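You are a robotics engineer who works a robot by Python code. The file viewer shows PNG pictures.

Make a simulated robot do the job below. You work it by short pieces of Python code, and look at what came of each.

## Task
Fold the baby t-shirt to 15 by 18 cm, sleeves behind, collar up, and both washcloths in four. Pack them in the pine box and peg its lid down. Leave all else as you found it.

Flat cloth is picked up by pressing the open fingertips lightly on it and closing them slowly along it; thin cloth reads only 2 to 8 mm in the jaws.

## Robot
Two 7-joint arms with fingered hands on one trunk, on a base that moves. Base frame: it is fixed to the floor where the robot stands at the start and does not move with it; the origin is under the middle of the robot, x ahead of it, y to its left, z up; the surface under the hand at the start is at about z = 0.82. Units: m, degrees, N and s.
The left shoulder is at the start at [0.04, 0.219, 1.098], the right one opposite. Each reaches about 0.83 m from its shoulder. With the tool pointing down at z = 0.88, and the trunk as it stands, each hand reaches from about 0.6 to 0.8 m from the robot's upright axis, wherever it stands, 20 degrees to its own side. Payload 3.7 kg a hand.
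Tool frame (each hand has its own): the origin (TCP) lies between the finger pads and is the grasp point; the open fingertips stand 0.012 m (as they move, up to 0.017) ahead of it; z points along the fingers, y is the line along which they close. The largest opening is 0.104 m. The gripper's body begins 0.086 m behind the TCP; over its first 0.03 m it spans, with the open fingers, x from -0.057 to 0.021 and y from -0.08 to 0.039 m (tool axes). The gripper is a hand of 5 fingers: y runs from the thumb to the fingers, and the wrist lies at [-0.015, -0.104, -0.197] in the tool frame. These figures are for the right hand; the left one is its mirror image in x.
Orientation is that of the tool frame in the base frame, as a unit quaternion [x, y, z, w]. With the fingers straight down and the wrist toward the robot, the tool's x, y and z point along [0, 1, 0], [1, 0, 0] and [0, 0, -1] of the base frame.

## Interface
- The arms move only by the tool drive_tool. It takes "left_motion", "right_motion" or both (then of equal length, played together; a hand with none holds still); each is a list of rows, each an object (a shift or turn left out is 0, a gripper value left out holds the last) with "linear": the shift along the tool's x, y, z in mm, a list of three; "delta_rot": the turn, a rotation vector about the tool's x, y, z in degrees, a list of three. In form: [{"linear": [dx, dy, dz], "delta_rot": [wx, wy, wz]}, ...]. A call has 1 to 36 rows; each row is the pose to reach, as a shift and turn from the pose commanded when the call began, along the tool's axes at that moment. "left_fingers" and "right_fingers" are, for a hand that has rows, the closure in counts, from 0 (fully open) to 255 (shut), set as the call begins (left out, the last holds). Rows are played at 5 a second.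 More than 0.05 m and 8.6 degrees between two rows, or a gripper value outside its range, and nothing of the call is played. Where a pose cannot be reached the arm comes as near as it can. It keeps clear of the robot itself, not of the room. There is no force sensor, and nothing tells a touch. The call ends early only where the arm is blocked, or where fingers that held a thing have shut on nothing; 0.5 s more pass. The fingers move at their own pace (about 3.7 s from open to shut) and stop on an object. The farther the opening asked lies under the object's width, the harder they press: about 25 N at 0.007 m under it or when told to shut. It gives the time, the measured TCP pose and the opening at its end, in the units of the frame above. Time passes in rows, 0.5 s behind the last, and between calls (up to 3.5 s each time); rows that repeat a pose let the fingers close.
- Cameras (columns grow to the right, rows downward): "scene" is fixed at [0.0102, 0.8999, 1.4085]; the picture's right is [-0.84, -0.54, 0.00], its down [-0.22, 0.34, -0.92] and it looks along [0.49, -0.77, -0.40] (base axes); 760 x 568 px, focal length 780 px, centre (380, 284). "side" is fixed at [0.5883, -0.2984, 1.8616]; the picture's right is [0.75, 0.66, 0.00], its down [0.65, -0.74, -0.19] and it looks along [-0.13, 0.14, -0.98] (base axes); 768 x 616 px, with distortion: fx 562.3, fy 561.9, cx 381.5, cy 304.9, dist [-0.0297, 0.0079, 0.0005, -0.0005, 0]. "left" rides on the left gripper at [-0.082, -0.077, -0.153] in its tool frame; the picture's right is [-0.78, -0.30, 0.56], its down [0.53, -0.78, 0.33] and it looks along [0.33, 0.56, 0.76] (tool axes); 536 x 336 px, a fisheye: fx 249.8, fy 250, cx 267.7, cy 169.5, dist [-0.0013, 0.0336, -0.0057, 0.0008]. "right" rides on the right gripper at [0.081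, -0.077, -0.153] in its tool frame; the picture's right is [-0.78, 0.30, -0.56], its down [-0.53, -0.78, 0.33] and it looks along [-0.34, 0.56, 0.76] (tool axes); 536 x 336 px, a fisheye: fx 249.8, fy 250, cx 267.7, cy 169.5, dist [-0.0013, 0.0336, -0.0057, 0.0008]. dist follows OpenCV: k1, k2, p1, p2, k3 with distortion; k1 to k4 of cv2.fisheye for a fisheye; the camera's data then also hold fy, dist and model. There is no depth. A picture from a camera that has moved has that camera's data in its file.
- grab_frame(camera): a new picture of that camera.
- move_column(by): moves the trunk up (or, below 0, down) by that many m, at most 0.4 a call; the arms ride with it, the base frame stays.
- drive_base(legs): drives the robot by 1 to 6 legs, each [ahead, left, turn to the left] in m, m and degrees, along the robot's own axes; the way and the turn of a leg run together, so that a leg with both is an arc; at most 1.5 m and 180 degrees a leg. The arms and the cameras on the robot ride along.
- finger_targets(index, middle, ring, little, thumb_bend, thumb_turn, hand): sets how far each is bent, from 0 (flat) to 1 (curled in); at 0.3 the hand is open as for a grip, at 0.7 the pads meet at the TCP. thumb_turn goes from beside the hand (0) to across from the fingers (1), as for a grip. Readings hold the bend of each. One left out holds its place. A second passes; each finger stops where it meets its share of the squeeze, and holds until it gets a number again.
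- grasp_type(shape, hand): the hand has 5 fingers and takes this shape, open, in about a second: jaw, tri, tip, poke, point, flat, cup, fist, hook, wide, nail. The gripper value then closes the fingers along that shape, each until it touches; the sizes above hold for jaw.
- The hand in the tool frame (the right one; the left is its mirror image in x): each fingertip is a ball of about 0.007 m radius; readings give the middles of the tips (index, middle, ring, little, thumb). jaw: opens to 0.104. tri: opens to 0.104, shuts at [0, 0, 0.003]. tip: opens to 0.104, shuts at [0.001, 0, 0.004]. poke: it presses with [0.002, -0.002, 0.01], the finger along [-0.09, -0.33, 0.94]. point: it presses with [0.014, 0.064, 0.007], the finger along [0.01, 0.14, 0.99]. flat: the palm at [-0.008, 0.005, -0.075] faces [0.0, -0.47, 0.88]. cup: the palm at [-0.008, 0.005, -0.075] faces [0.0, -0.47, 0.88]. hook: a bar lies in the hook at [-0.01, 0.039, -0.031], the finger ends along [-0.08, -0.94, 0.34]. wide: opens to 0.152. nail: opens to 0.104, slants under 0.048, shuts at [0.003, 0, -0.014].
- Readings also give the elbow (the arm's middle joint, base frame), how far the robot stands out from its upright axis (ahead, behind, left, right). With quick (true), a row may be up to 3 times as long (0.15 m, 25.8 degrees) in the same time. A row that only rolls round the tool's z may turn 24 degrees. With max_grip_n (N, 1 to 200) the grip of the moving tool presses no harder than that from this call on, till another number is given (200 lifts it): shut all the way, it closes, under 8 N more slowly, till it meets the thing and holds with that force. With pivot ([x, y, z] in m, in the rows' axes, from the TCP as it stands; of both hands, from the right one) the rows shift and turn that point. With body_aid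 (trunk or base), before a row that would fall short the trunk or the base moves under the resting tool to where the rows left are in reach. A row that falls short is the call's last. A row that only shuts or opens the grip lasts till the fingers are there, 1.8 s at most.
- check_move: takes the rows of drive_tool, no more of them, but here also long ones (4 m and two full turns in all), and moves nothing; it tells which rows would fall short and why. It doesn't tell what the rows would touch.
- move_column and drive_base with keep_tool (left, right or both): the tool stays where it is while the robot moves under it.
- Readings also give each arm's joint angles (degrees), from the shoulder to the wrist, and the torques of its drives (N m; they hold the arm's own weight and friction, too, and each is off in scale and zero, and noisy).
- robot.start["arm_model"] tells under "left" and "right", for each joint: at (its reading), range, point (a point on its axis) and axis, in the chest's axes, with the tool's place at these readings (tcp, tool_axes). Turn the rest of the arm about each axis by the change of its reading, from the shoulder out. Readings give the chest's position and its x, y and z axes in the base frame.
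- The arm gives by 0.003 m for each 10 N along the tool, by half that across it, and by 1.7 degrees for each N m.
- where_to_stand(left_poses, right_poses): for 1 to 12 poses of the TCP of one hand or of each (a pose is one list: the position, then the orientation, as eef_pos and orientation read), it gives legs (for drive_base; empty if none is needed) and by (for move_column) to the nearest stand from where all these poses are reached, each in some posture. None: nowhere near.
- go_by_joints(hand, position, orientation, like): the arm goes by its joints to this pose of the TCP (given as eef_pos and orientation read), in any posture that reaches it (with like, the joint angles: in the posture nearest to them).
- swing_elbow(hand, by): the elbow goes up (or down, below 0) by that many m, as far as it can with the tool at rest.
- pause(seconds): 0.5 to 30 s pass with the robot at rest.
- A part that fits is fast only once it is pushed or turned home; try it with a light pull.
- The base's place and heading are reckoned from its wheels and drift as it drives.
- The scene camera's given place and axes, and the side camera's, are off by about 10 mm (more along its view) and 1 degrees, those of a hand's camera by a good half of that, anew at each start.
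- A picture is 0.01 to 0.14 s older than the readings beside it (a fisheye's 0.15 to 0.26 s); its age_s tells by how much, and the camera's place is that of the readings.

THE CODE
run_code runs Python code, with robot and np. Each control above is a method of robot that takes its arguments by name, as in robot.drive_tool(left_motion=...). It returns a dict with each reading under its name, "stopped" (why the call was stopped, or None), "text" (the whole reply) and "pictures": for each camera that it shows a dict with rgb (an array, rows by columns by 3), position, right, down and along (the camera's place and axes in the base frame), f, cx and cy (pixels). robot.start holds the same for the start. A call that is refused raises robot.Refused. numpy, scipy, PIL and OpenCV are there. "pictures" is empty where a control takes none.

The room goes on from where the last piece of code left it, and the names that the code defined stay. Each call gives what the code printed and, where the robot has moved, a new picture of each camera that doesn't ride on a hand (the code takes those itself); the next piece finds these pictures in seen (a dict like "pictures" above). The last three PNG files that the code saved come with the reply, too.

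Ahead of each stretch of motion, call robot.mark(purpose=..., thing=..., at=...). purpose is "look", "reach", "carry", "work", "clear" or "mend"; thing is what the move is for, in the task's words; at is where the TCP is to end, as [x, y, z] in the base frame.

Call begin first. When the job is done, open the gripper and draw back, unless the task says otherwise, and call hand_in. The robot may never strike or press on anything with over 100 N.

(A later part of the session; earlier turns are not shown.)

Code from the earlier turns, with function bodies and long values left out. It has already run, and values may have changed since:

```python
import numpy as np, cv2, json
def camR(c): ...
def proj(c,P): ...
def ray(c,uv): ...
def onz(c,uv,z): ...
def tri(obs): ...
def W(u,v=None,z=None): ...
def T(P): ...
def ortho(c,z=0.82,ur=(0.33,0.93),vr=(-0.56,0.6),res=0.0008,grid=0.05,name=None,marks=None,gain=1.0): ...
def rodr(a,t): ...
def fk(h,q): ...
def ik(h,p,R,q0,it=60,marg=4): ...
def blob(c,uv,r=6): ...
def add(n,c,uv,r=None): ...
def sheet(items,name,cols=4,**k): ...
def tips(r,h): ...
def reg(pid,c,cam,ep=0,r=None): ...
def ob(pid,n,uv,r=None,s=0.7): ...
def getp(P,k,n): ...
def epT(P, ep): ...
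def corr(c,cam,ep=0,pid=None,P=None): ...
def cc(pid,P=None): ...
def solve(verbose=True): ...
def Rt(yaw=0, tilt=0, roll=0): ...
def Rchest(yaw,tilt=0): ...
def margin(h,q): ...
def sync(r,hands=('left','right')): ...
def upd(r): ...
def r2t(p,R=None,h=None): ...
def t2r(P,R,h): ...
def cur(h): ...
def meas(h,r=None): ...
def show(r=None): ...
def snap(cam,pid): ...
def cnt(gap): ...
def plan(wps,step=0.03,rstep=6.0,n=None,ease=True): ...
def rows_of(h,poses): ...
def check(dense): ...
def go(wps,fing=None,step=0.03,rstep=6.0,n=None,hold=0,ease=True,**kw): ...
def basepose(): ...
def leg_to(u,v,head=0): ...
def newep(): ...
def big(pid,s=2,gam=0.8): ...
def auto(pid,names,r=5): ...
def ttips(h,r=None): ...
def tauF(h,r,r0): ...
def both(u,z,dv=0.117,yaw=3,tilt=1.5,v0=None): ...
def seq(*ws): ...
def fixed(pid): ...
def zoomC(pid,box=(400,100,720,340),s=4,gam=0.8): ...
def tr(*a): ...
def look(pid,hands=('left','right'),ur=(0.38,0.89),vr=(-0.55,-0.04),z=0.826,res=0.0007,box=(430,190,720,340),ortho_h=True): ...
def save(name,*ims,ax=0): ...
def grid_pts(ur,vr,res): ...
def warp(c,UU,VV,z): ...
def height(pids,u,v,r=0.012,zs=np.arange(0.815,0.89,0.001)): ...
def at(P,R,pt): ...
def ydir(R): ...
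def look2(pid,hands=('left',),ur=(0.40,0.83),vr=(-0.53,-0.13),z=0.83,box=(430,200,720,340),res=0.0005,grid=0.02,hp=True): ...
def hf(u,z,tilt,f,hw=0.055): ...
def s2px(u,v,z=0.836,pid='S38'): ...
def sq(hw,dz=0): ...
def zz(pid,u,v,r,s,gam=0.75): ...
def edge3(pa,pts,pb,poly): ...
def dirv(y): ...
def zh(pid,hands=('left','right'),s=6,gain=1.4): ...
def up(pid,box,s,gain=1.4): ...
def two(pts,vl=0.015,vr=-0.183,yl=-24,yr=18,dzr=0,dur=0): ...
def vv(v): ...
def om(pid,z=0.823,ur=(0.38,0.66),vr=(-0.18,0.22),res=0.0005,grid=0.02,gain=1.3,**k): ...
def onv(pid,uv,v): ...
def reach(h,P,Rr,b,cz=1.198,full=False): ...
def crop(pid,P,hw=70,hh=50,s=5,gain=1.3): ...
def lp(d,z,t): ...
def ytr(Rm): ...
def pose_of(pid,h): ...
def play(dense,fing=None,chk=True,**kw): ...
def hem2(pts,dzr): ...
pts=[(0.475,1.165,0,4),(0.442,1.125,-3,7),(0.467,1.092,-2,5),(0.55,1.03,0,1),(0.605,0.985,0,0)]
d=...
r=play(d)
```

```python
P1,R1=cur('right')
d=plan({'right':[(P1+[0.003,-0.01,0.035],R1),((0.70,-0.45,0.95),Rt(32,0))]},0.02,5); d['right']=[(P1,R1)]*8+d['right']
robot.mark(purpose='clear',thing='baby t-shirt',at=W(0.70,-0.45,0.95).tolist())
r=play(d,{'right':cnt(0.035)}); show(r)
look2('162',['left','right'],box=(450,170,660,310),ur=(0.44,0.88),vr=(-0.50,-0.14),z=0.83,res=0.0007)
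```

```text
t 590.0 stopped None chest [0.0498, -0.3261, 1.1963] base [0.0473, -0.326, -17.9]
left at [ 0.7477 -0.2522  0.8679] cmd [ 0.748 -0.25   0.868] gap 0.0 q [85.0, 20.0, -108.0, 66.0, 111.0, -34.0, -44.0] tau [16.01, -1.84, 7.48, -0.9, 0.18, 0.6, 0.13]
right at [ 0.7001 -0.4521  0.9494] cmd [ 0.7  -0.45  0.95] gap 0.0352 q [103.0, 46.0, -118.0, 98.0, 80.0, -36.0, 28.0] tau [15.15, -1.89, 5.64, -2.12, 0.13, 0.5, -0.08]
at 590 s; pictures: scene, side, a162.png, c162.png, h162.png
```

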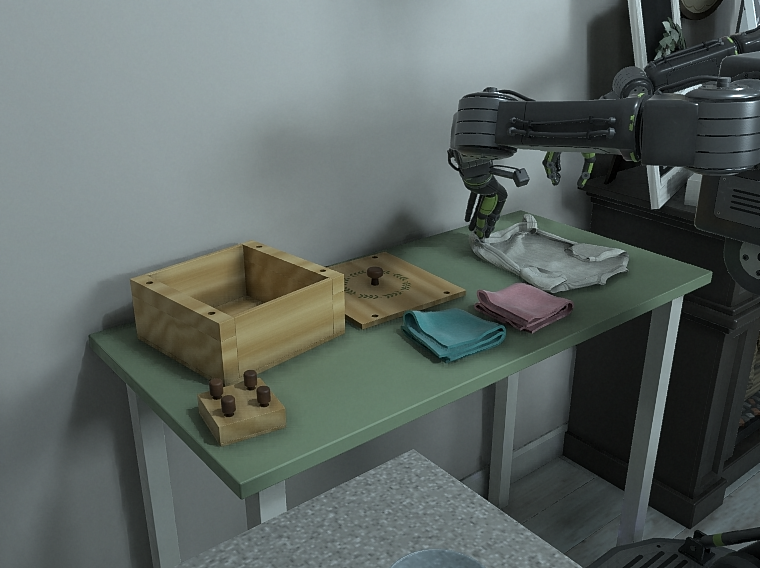

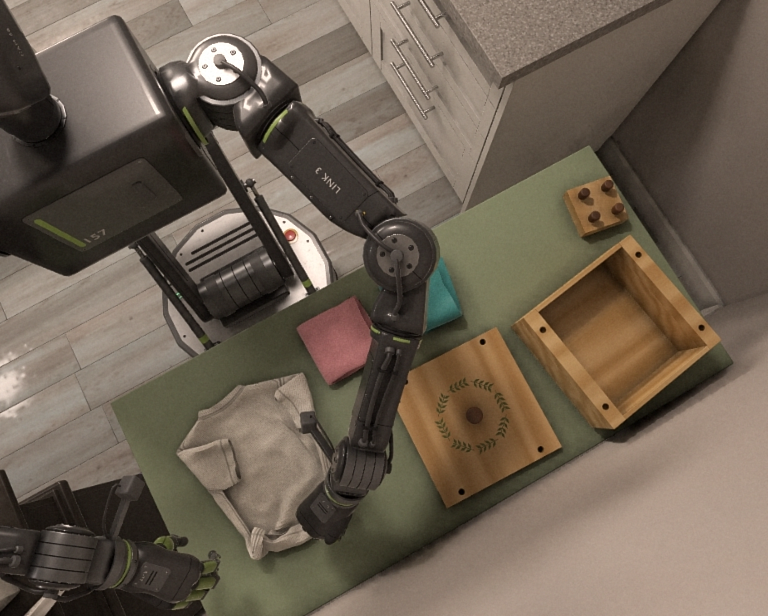

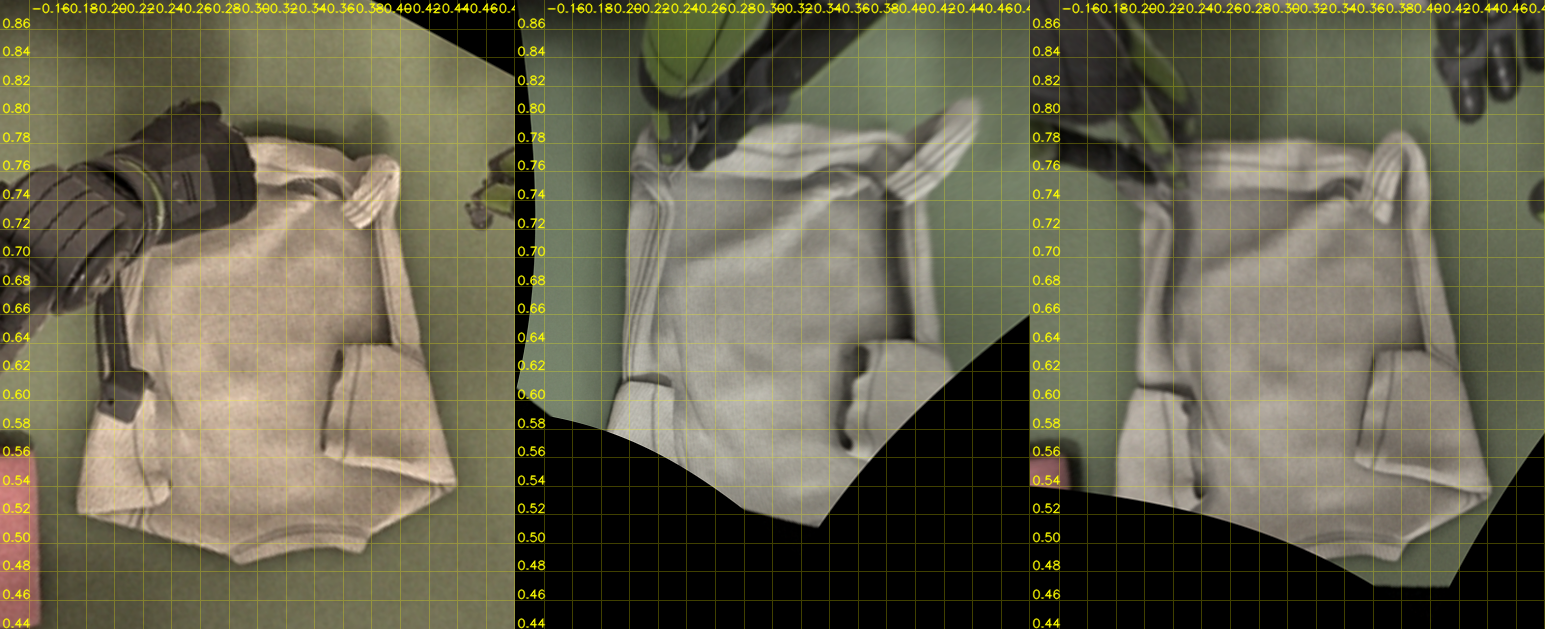

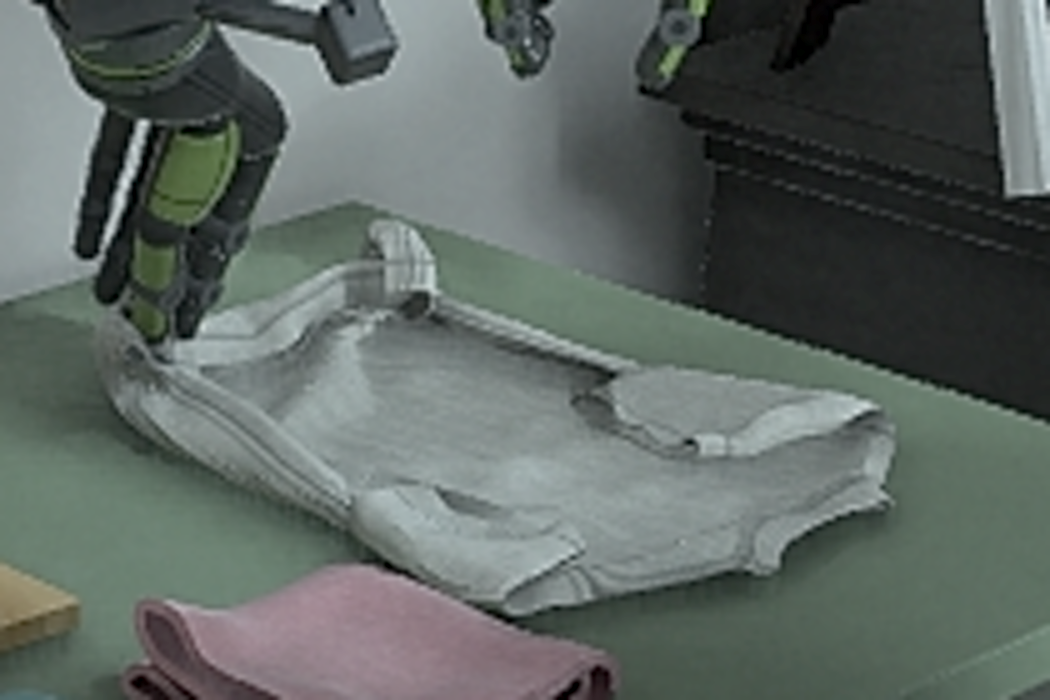

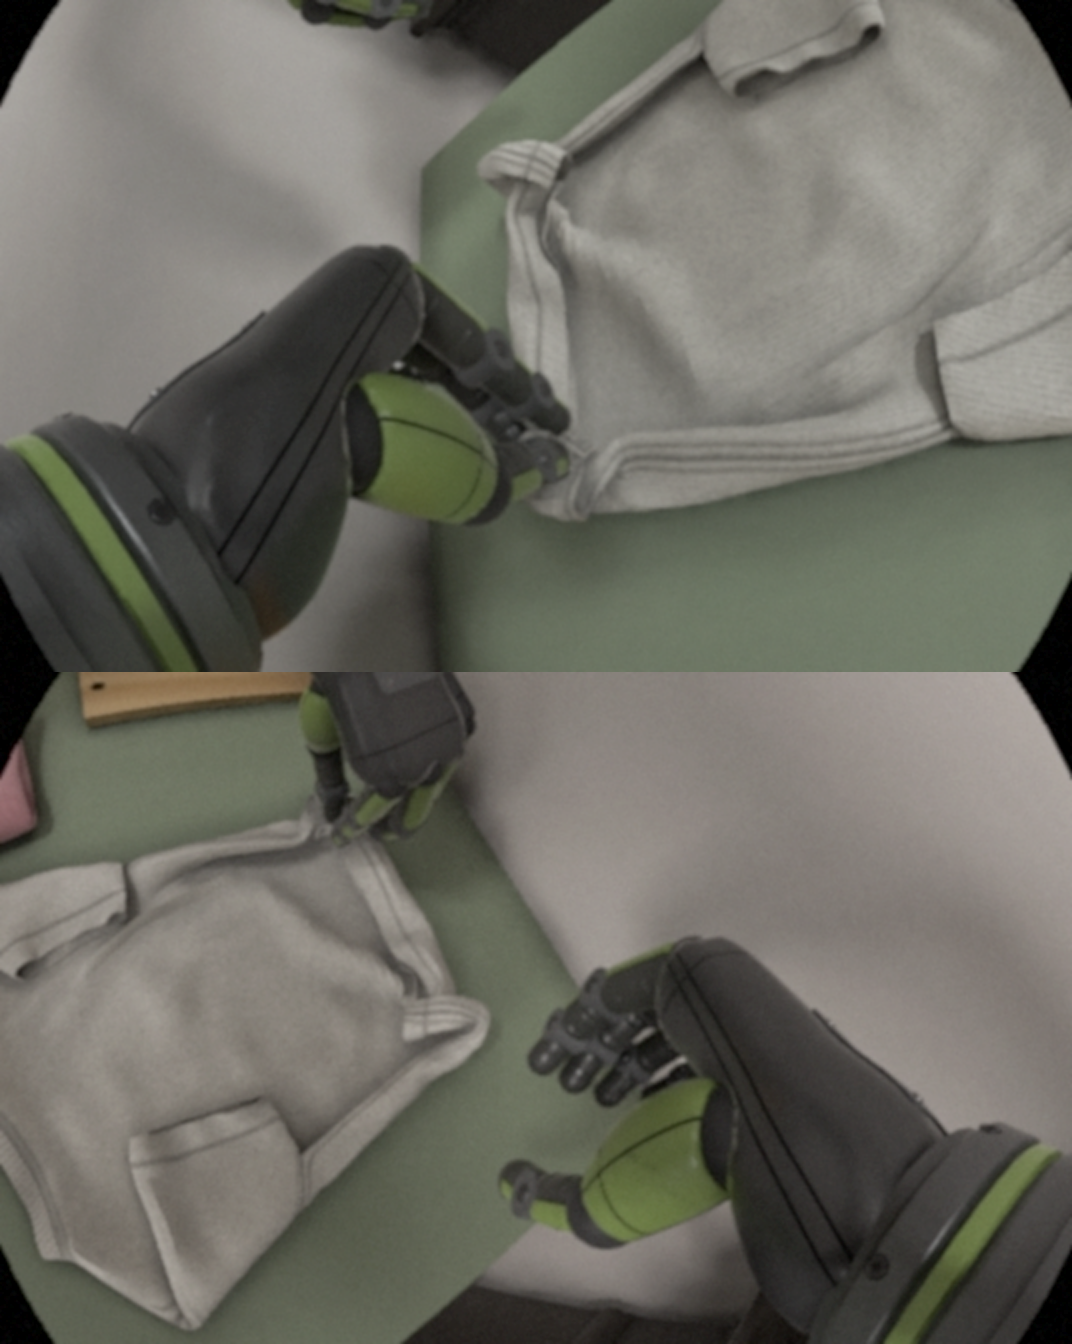

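```python
P1,R1=cur('left'); P2,R2=cur('right')
r=go({'left':[(P1+[0.006,0,-0.012],R1)]},n=3)
P1,R1=cur('left')
d=plan({'left':[(P1+[-0.002,0.002,0.035],R1),((0.715,-0.235,0.905),Rt(-52,4,2)),((0.69,-0.23,0.885),Rt(-35,8,-5))],
        'right':[((0.695,-0.435,0.94),Rt(33,2)),((0.69,-0.40,0.915),Rt(35,5,3)),((0.685,-0.378,0.885),Rt(35,8,5))]},0.025,6)
d['left']=[(P1,R1)]*7+d['left']; d['right']=[(P2,R2)]*7+d['right']
robot.mark(purpose='mend',thing='baby t-shirt (flatten hem)',at=W(0.69,-0.23,0.885).tolist())
r=play(d,{'left':cnt(0.025),'right':cnt(0.025)}); show(r)
look2('163',['left','right'],box=(450,170,660,310),ur=(0.60,0.88),vr=(-0.46,-0.16),z=0.835,res=0.0006)
```

```text
t 595.8 stopped None chest [0.05, -0.3255, 1.2002] base [0.0473, -0.326, -17.9]
left at [ 0.6893 -0.2314  0.8855] cmd [ 0.69  -0.23   0.885] gap 0.0253 q [90.0, 33.0, -115.0, 97.0, 49.0, -28.0, 58.0] tau [14.74, -1.57, 7.62, -0.52, -0.29, 0.56, 0.08]
right at [ 0.6849 -0.3794  0.8849] cmd [ 0.685 -0.378  0.885] gap 0.0244 q [88.0, 42.0, -113.0, 99.0, 54.0, -26.0, 48.0] tau [15.46, 0.14, 5.09, -0.39, 0.06, 0.61, -0.11]
at 596 s; pictures: scene, side, a163.png, c163.png, h163.png
```

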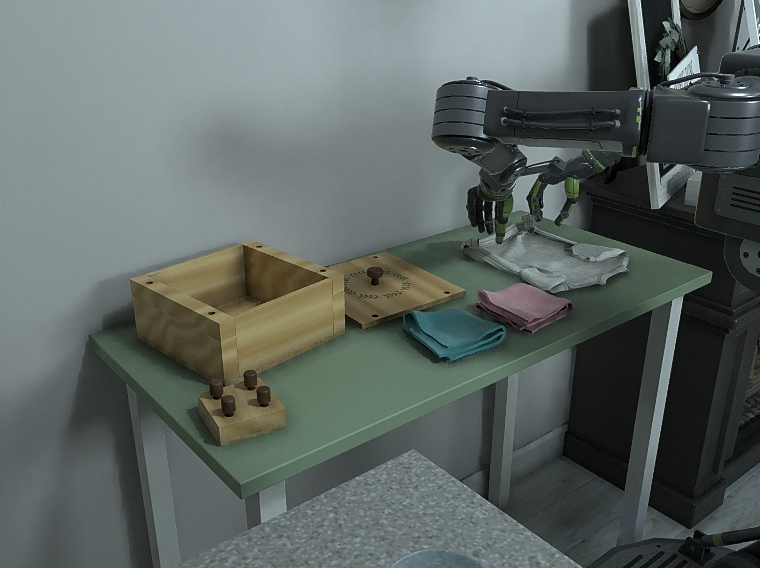

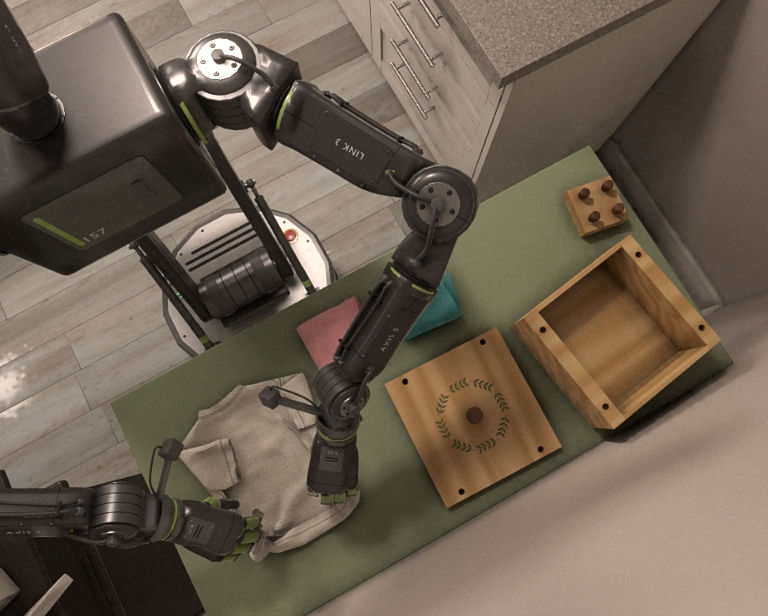

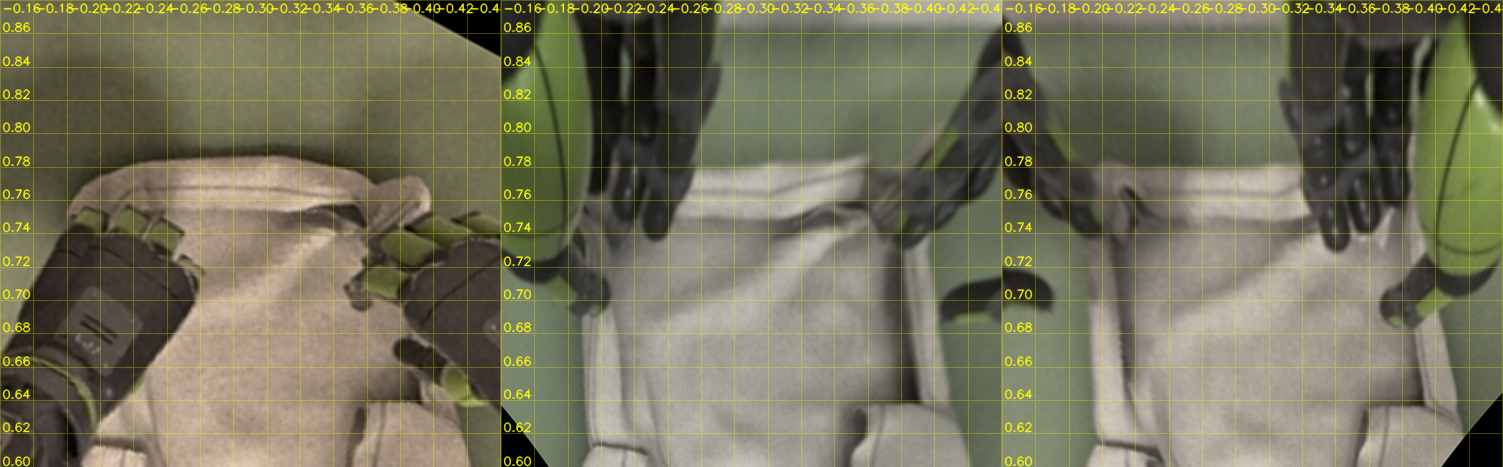

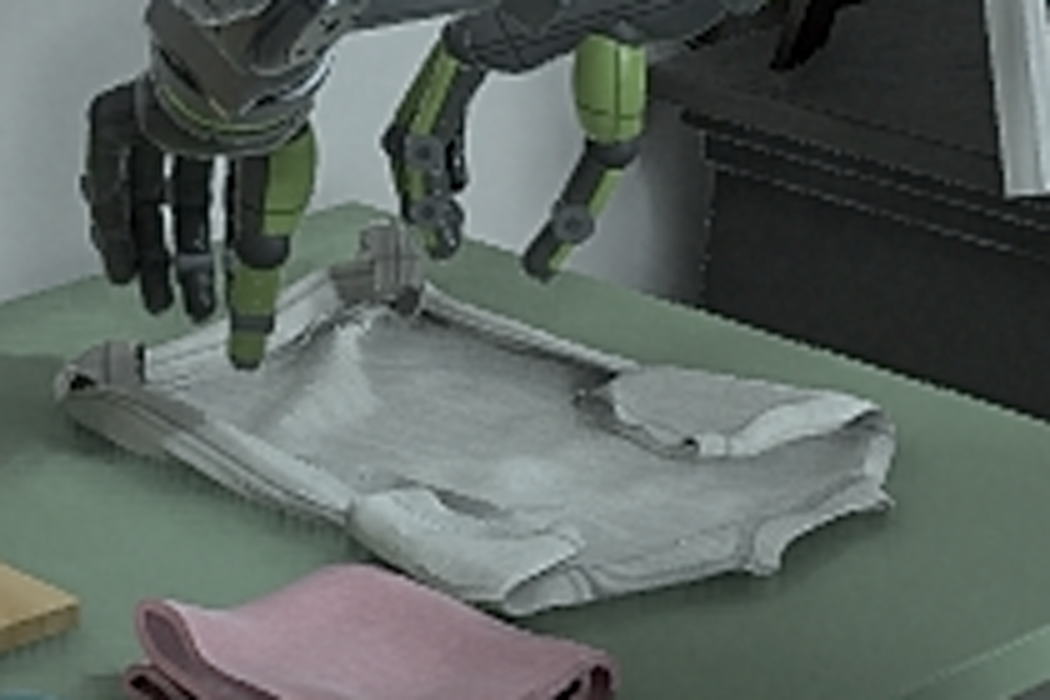

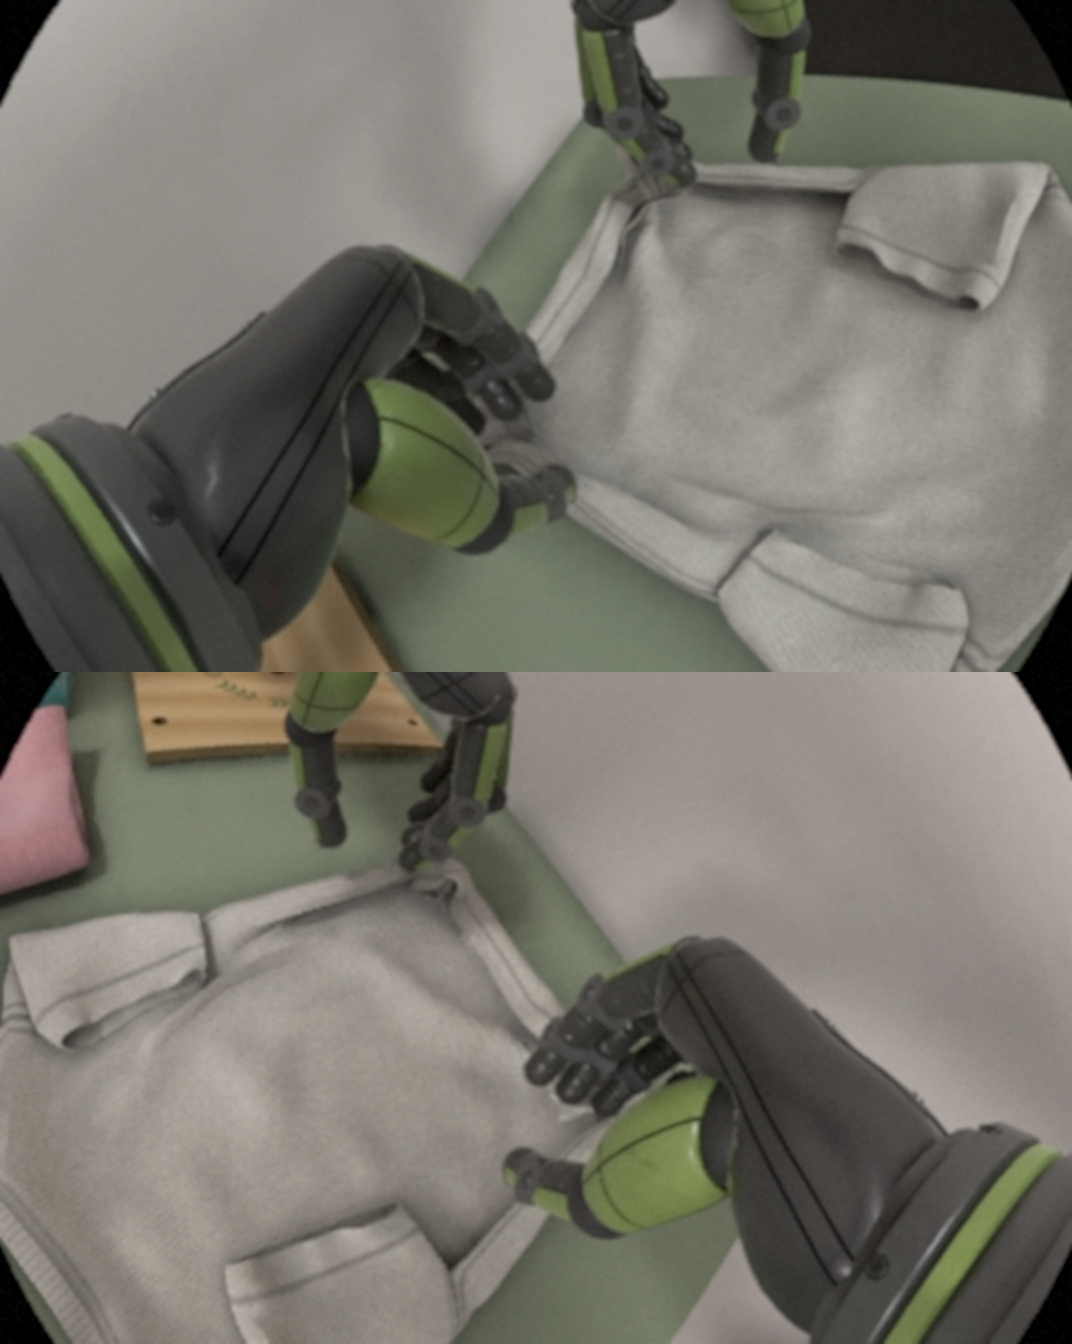

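```python
th40=np.array([0,-0.0275,0.003])
def sw(u,z,vl,vr,t=22): return at((u,vl,z),Rt(-18,t,-14),th40),at((u-0.008,vr,z),Rt(18,t,14),th40)
S_=[sw(0.69,0.858,-0.232,-0.362,17),sw(0.715,0.837,-0.232,-0.358),sw(0.77,0.837,-0.230,-0.360),sw(0.80,0.842,-0.222,-0.372),sw(0.812,0.858,-0.218,-0.378)]
d=plan({'left':[s[0] for s in S_],'right':[s[1] for s in S_]},0.012,5)
print(len(d['left']),check(d))
for h in('left','right'):
    P,Rm=d[h][-1]; sg=1 if h=='right' else -1
    print([ (P+T(Rm@np.array([sg*x,y,z]))).round(3).tolist() for x,y,z in [(-0.05,0.035,-0.02),(-0.058,0.05,-0.06),(-0.02,0.055,-0.03),(0.02,0.055,-0.04)]])
```

```text
19 every row is in reach
left fingertips at the last pose, as now bent (base frame): [[0.727, -0.504, 0.878], [0.738, -0.492, 0.874], [0.749, -0.477, 0.874], [0.758, -0.463, 0.882], [0.7, -0.477, 0.862]]
right fingertips at the last pose, as now bent (base frame): [[0.683, -0.616, 0.874], [0.684, -0.632, 0.87], [0.685, -0.65, 0.87], [0.684, -0.666, 0.878], [0.647, -0.621, 0.859]]
[[0.88, -0.183, 0.891], [0.886, -0.167, 0.931], [0.884, -0.212, 0.914], [0.865, -0.245, 0.932]]
[[0.872, -0.413, 0.891], [0.878, -0.429, 0.931], [0.876, -0.384, 0.914], [0.857, -0.351, 0.932]]
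at 596 s; pictures: scene, side
```

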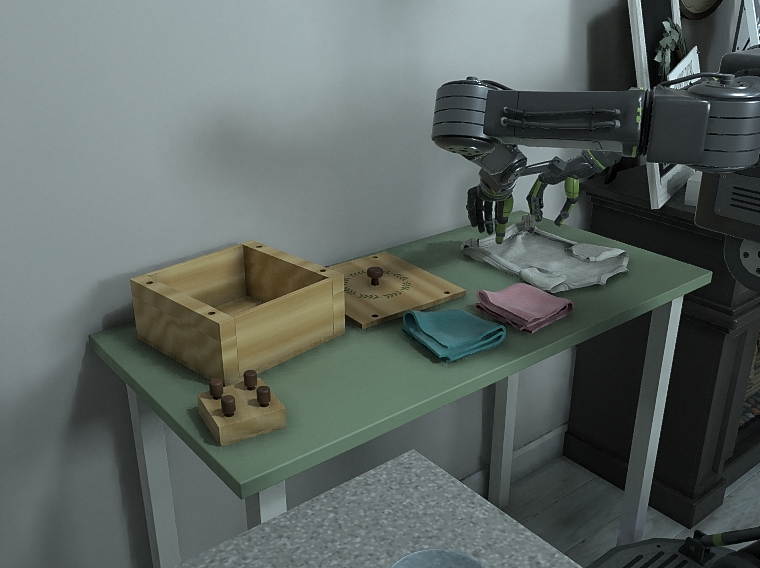

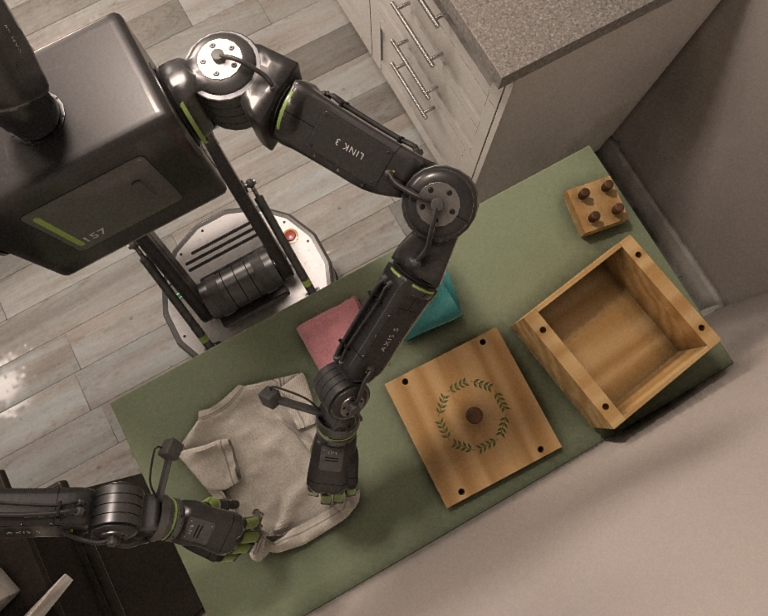

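```python
S_=[sw(0.69,0.858,-0.232,-0.362,17),sw(0.715,0.837,-0.232,-0.358),sw(0.77,0.837,-0.230,-0.360),sw(0.795,0.842,-0.222,-0.372,24),sw(0.805,0.856,-0.218,-0.378,26)]
d=plan({'left':[s[0] for s in S_],'right':[s[1] for s in S_]},0.012,5)
robot.mark(purpose='mend',thing='baby t-shirt (flatten hem)',at=W(*S_[-1][0][0]).tolist())
r=play(d,{'left':cnt(0.038),'right':cnt(0.038)}); show(r)
look2('164',['left','right'],box=(430,170,660,310),ur=(0.60,0.88),vr=(-0.46,-0.16),z=0.835,res=0.0006)
```

```text
t 600.5 stopped None chest [0.0505, -0.3255, 1.1994] base [0.0473, -0.326, -17.9]
left at [ 0.8274 -0.2267  0.8707] cmd [ 0.8275 -0.2246  0.8707] gap 0.037 q [71.0, 26.0, -96.0, 67.0, 18.0, -14.0, 80.0] tau [15.53, -1.23, 7.54, 0.62, -0.36, 0.3, 0.14]
right at [ 0.8196 -0.3731  0.8698] cmd [ 0.8195 -0.3714  0.8707] gap 0.0373 q [68.0, 32.0, -92.0, 70.0, 21.0, -12.0, 74.0] tau [17.0, 0.27, 4.97, 0.62, 0.08, 0.42, -0.06]
at 601 s; pictures: scene, side, a164.png, c164.png, h164.png
```

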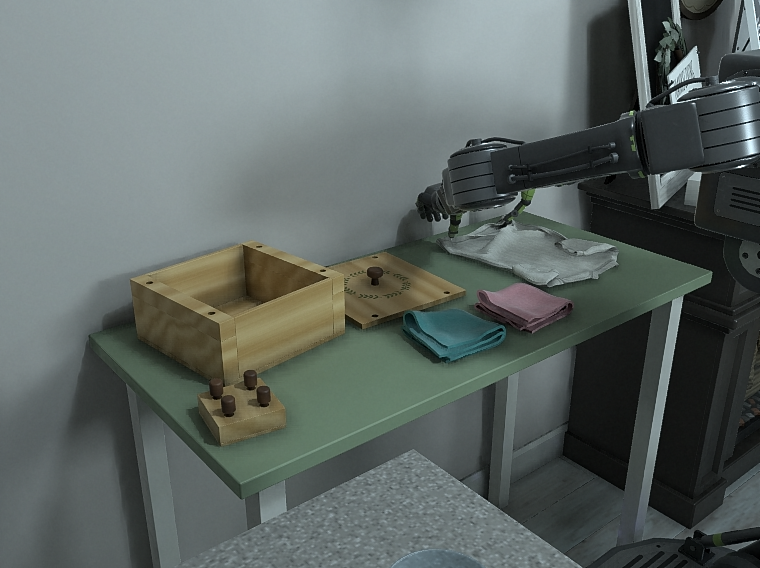

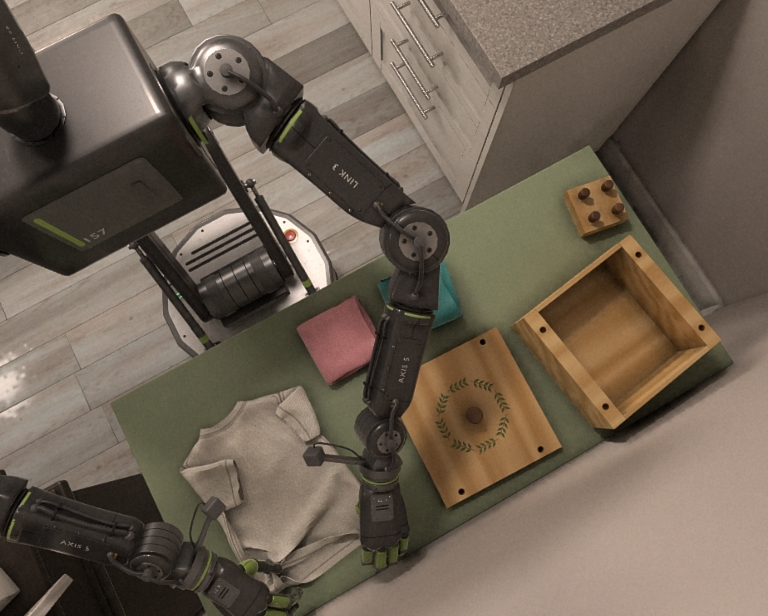

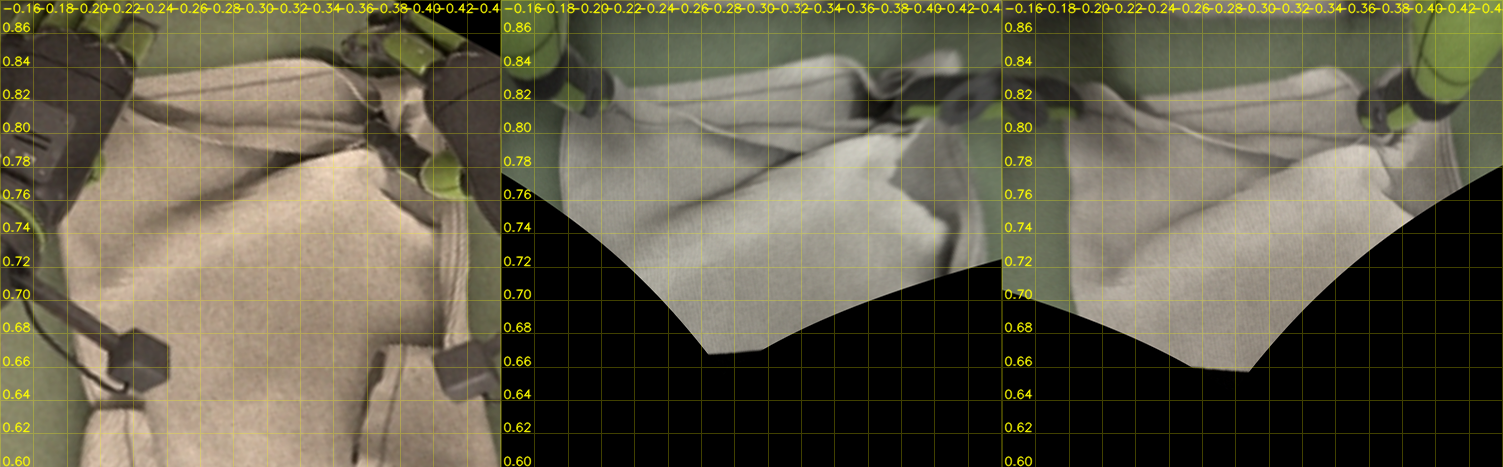

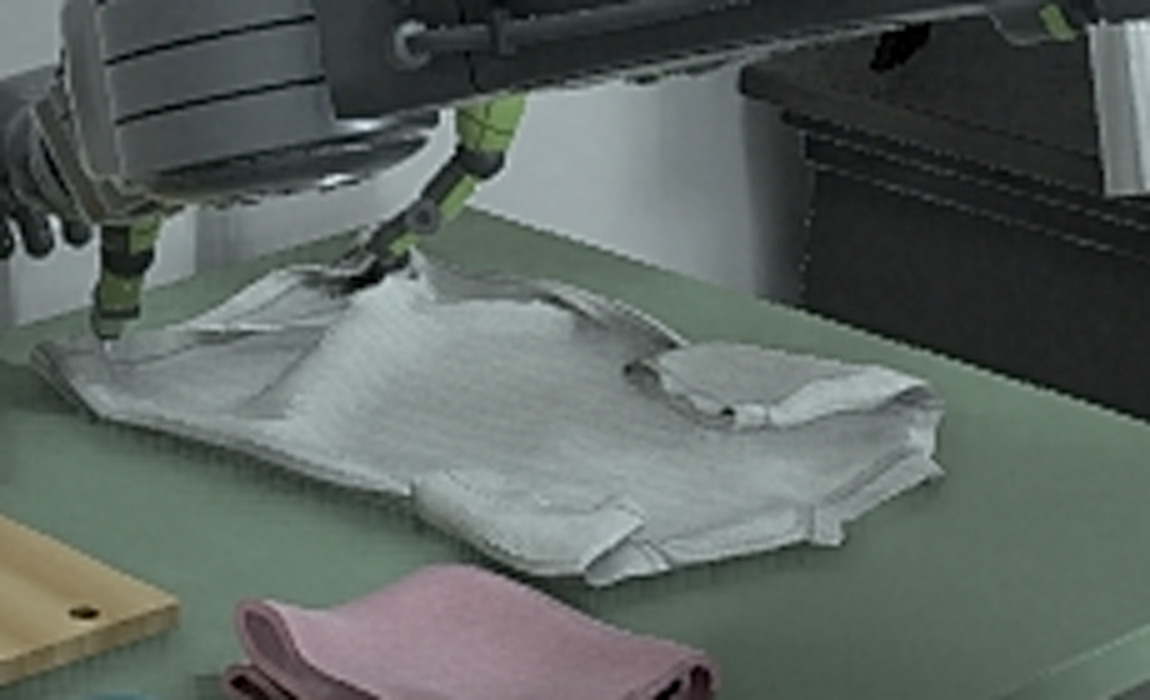

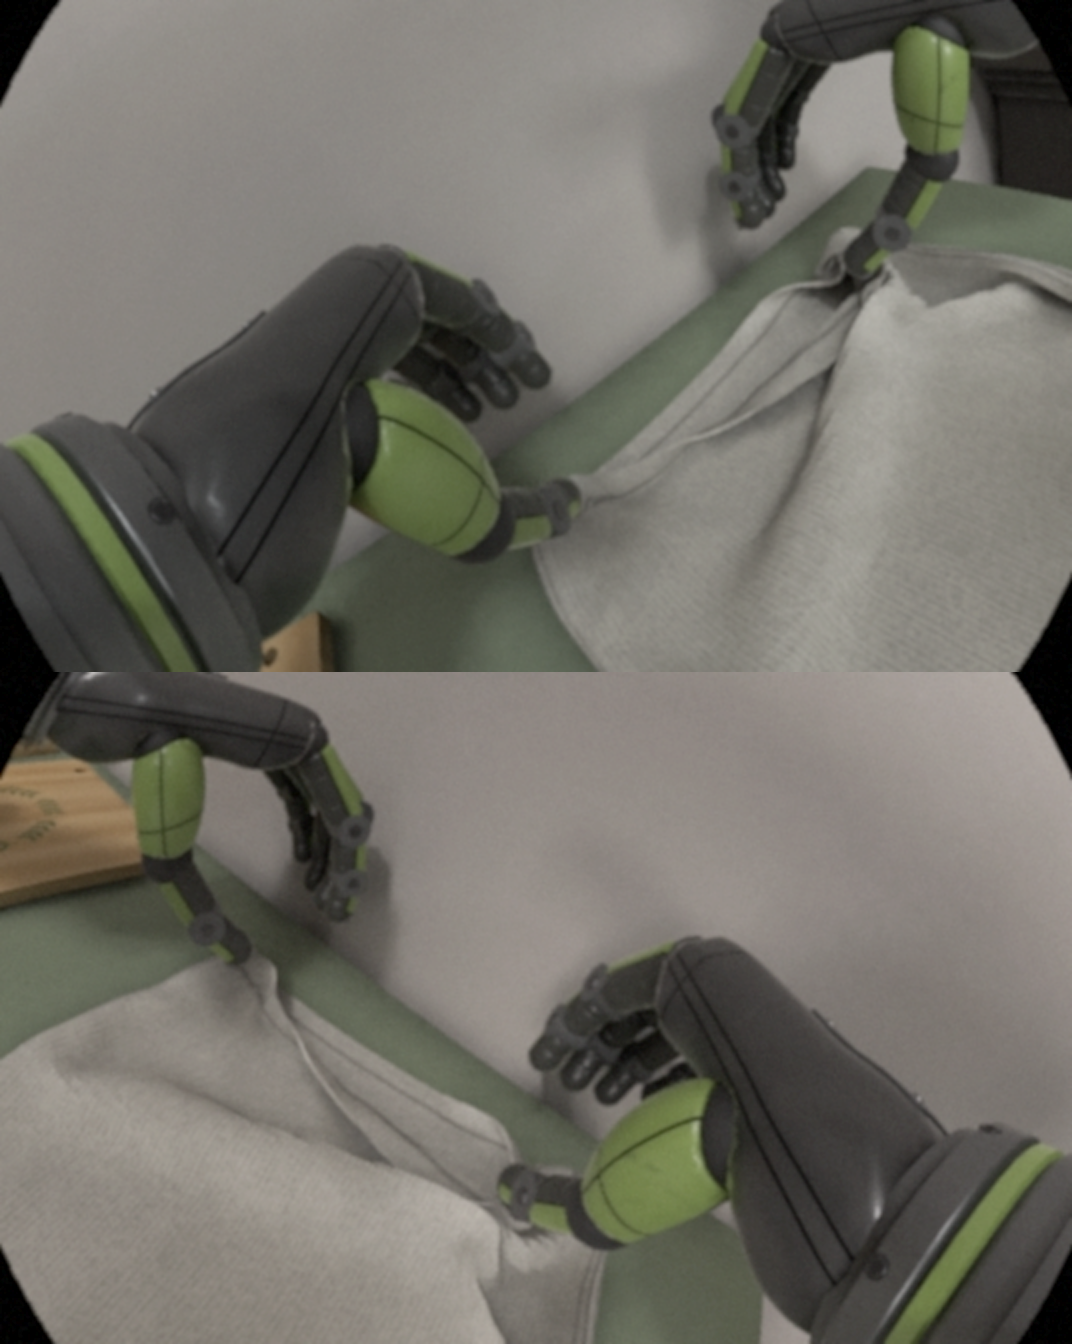

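```python
PL,RL_=cur('left'); PR,RR_=cur('right')
d=plan({'left':[(PL+[-0.004,0,0.04],RL_),((0.74,-0.20,0.95),Rt(-24,14,-9)),((0.60,-0.16,0.945),Rt(-25,4,-3))],
        'right':[(PR+[-0.004,0,0.04],RR_),((0.73,-0.41,0.95),Rt(22,14,9)),((0.59,-0.47,0.945),Rt(22,4,3))]},0.03,6)
robot.mark(purpose='clear',thing='baby t-shirt',at=W(0.60,-0.16,0.945).tolist())
r=play(d,{'left':cnt(0.03),'right':cnt(0.03)}); show(r)
look2('165',['left','right'],box=(420,170,660,310),ur=(0.46,0.89),vr=(-0.49,-0.13),z=0.83,res=0.0007)
```

```text
t 603.6 stopped None chest [0.0487, -0.3249, 1.1986] base [0.0473, -0.326, -17.9]
left at [ 0.5995 -0.163   0.9461] cmd [ 0.6   -0.16   0.945] gap 0.0315 q [108.0, 47.0, -125.0, 124.0, 45.0, -43.0, 77.0] tau [10.77, -3.14, 6.96, -0.8, -0.49, 0.3, 0.13]
right at [ 0.5901 -0.4716  0.9444] cmd [ 0.59  -0.47   0.945] gap 0.0308 q [106.0, 63.0, -124.0, 127.0, 47.0, -41.0, 64.0] tau [10.13, -2.92, 4.65, -0.83, -0.32, 0.41, 0.01]
at 604 s; pictures: scene, side, a165.png, c165.png, h165.png
```

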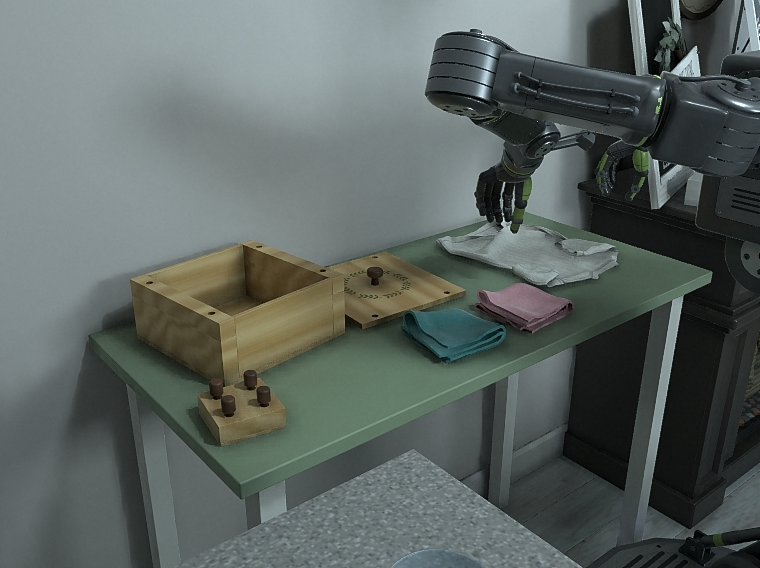

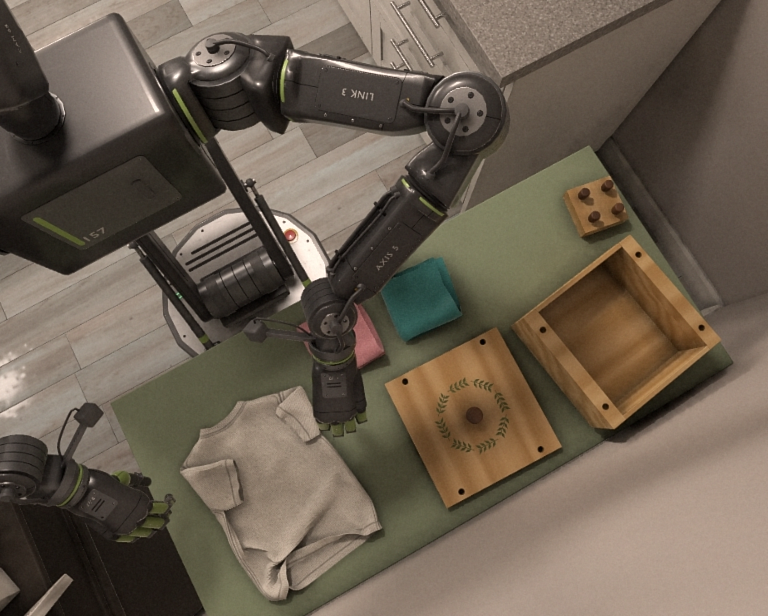

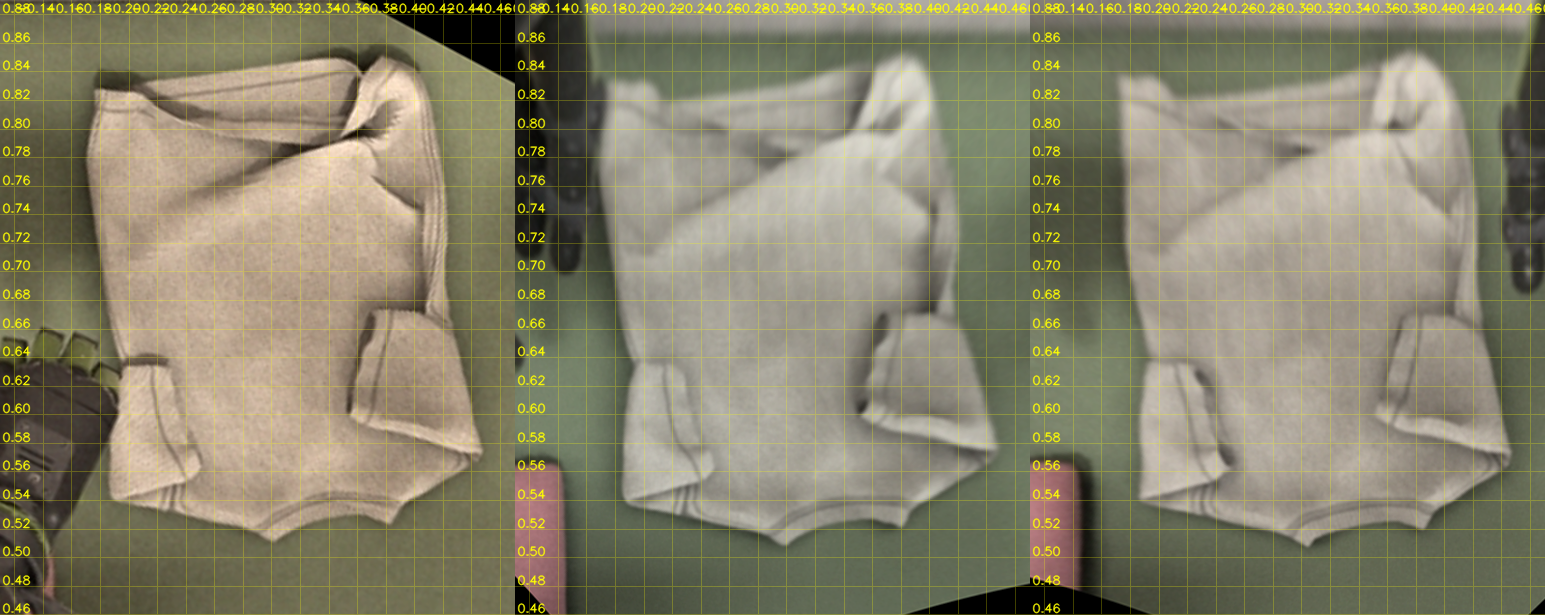

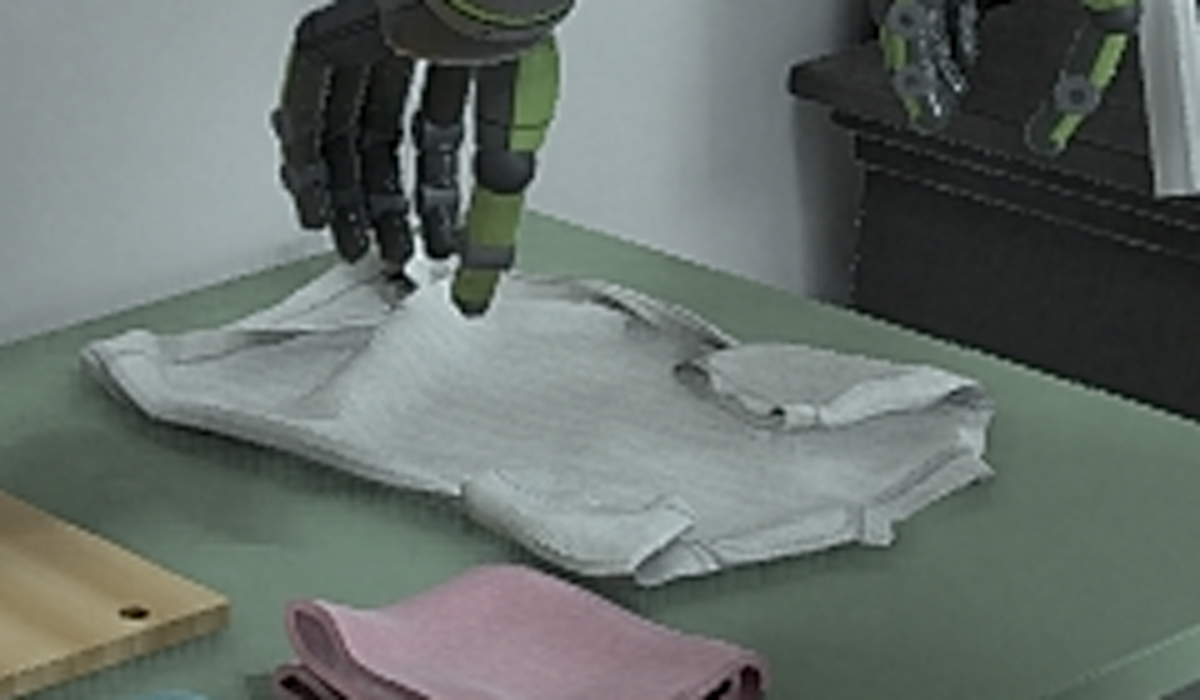

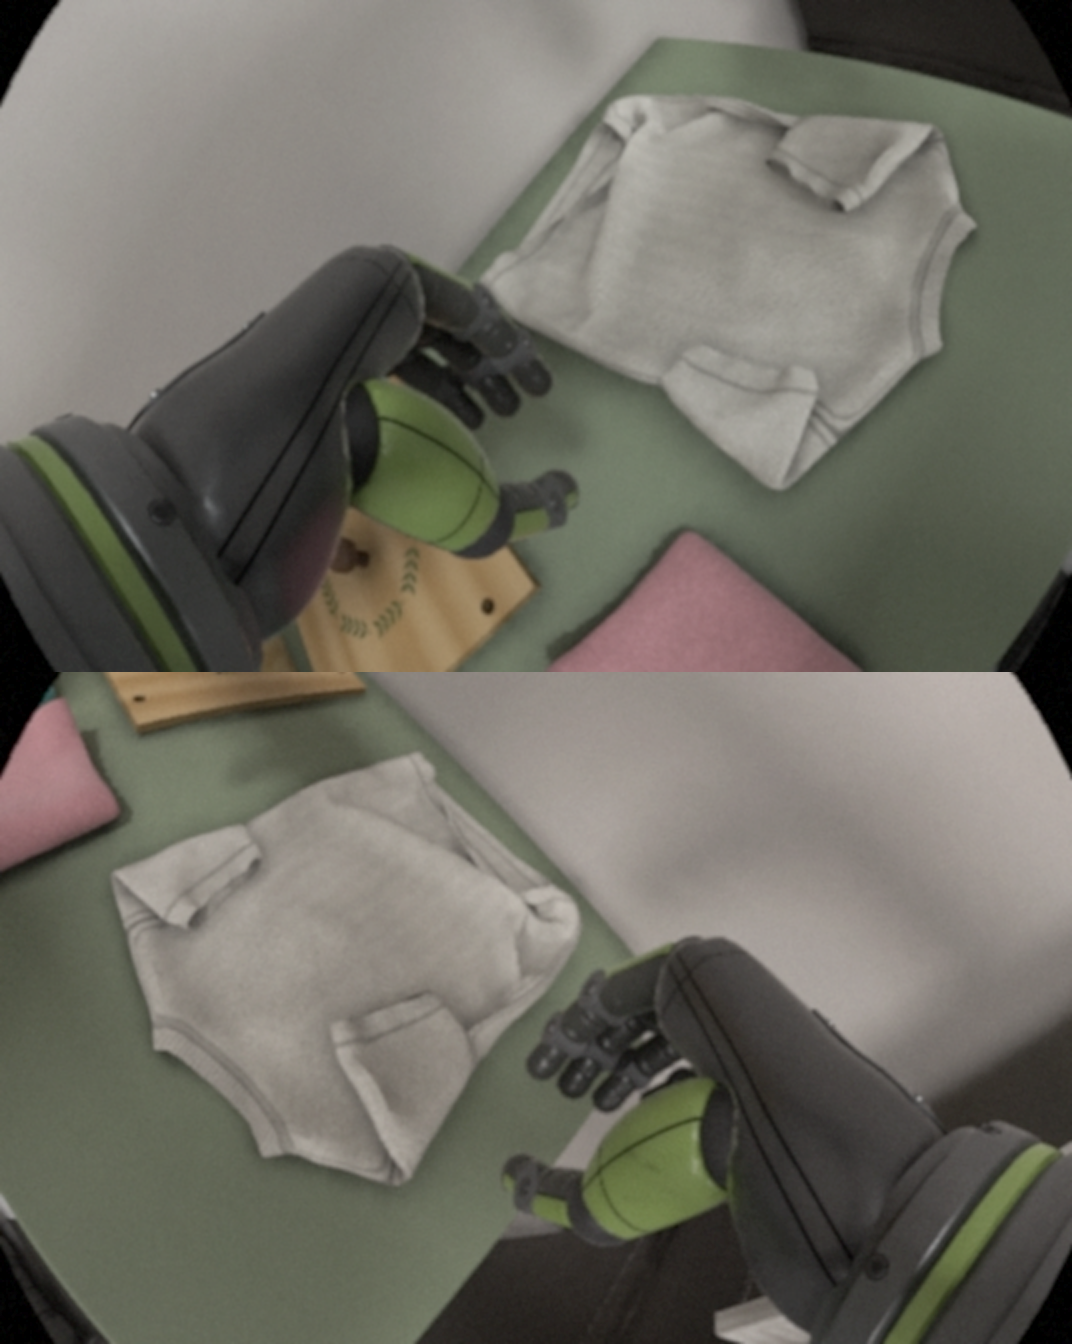

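```python
th28=np.array([0,-0.0215,0.003])
RL=Rt(-28,3); RR=Rt(25,3)
Pl=at((0.5385,-0.1985,0.8285),RL,th28)[0]; Pr=at((0.5615,-0.4345,0.8285),RR,th28)[0]; print(Pl,Pr)
d=plan({'left':[(Pl+[0.008,0.012,0.05],RL),(Pl+[0,0,0.016],RL),(Pl+[0,0,0.001],RL)],'right':[(Pr+[0,-0.012,0.05],RR),(Pr+[0,0,0.016],RR),(Pr+[0,0,0.001],RR)]},0.02,5)
robot.mark(purpose='mend',thing='baby t-shirt (shoulders)',at=W(*Pl).tolist())
r=play(d,{'left':cnt(0.028),'right':cnt(0.028)}); print(meas('left'),meas('right')); print(ttips('left')[[0,1,4]],ttips('right')[[0,1,4]])
snap('left','L166'); snap('right','R166'); save('h.png',up('L166',(190,140,360,300),4.5,1.3),up('R166',(176,140,346,300),4.5,1.3),ax=1)
```

```text
[ 0.5573 -0.2085  0.8326] [ 0.5808 -0.4255  0.8326]
[ 0.5564 -0.2115  0.8343] [ 0.5806 -0.4262  0.8343]
[[ 0.5724 -0.2265  0.831 ]
 [ 0.5802 -0.2118  0.8319]
 [ 0.537  -0.2017  0.8299]] [[ 0.597  -0.4116  0.8316]
 [ 0.6038 -0.4278  0.8316]
 [ 0.5612 -0.4357  0.8301]]
at 606 s; pictures: scene, side, h.png
```

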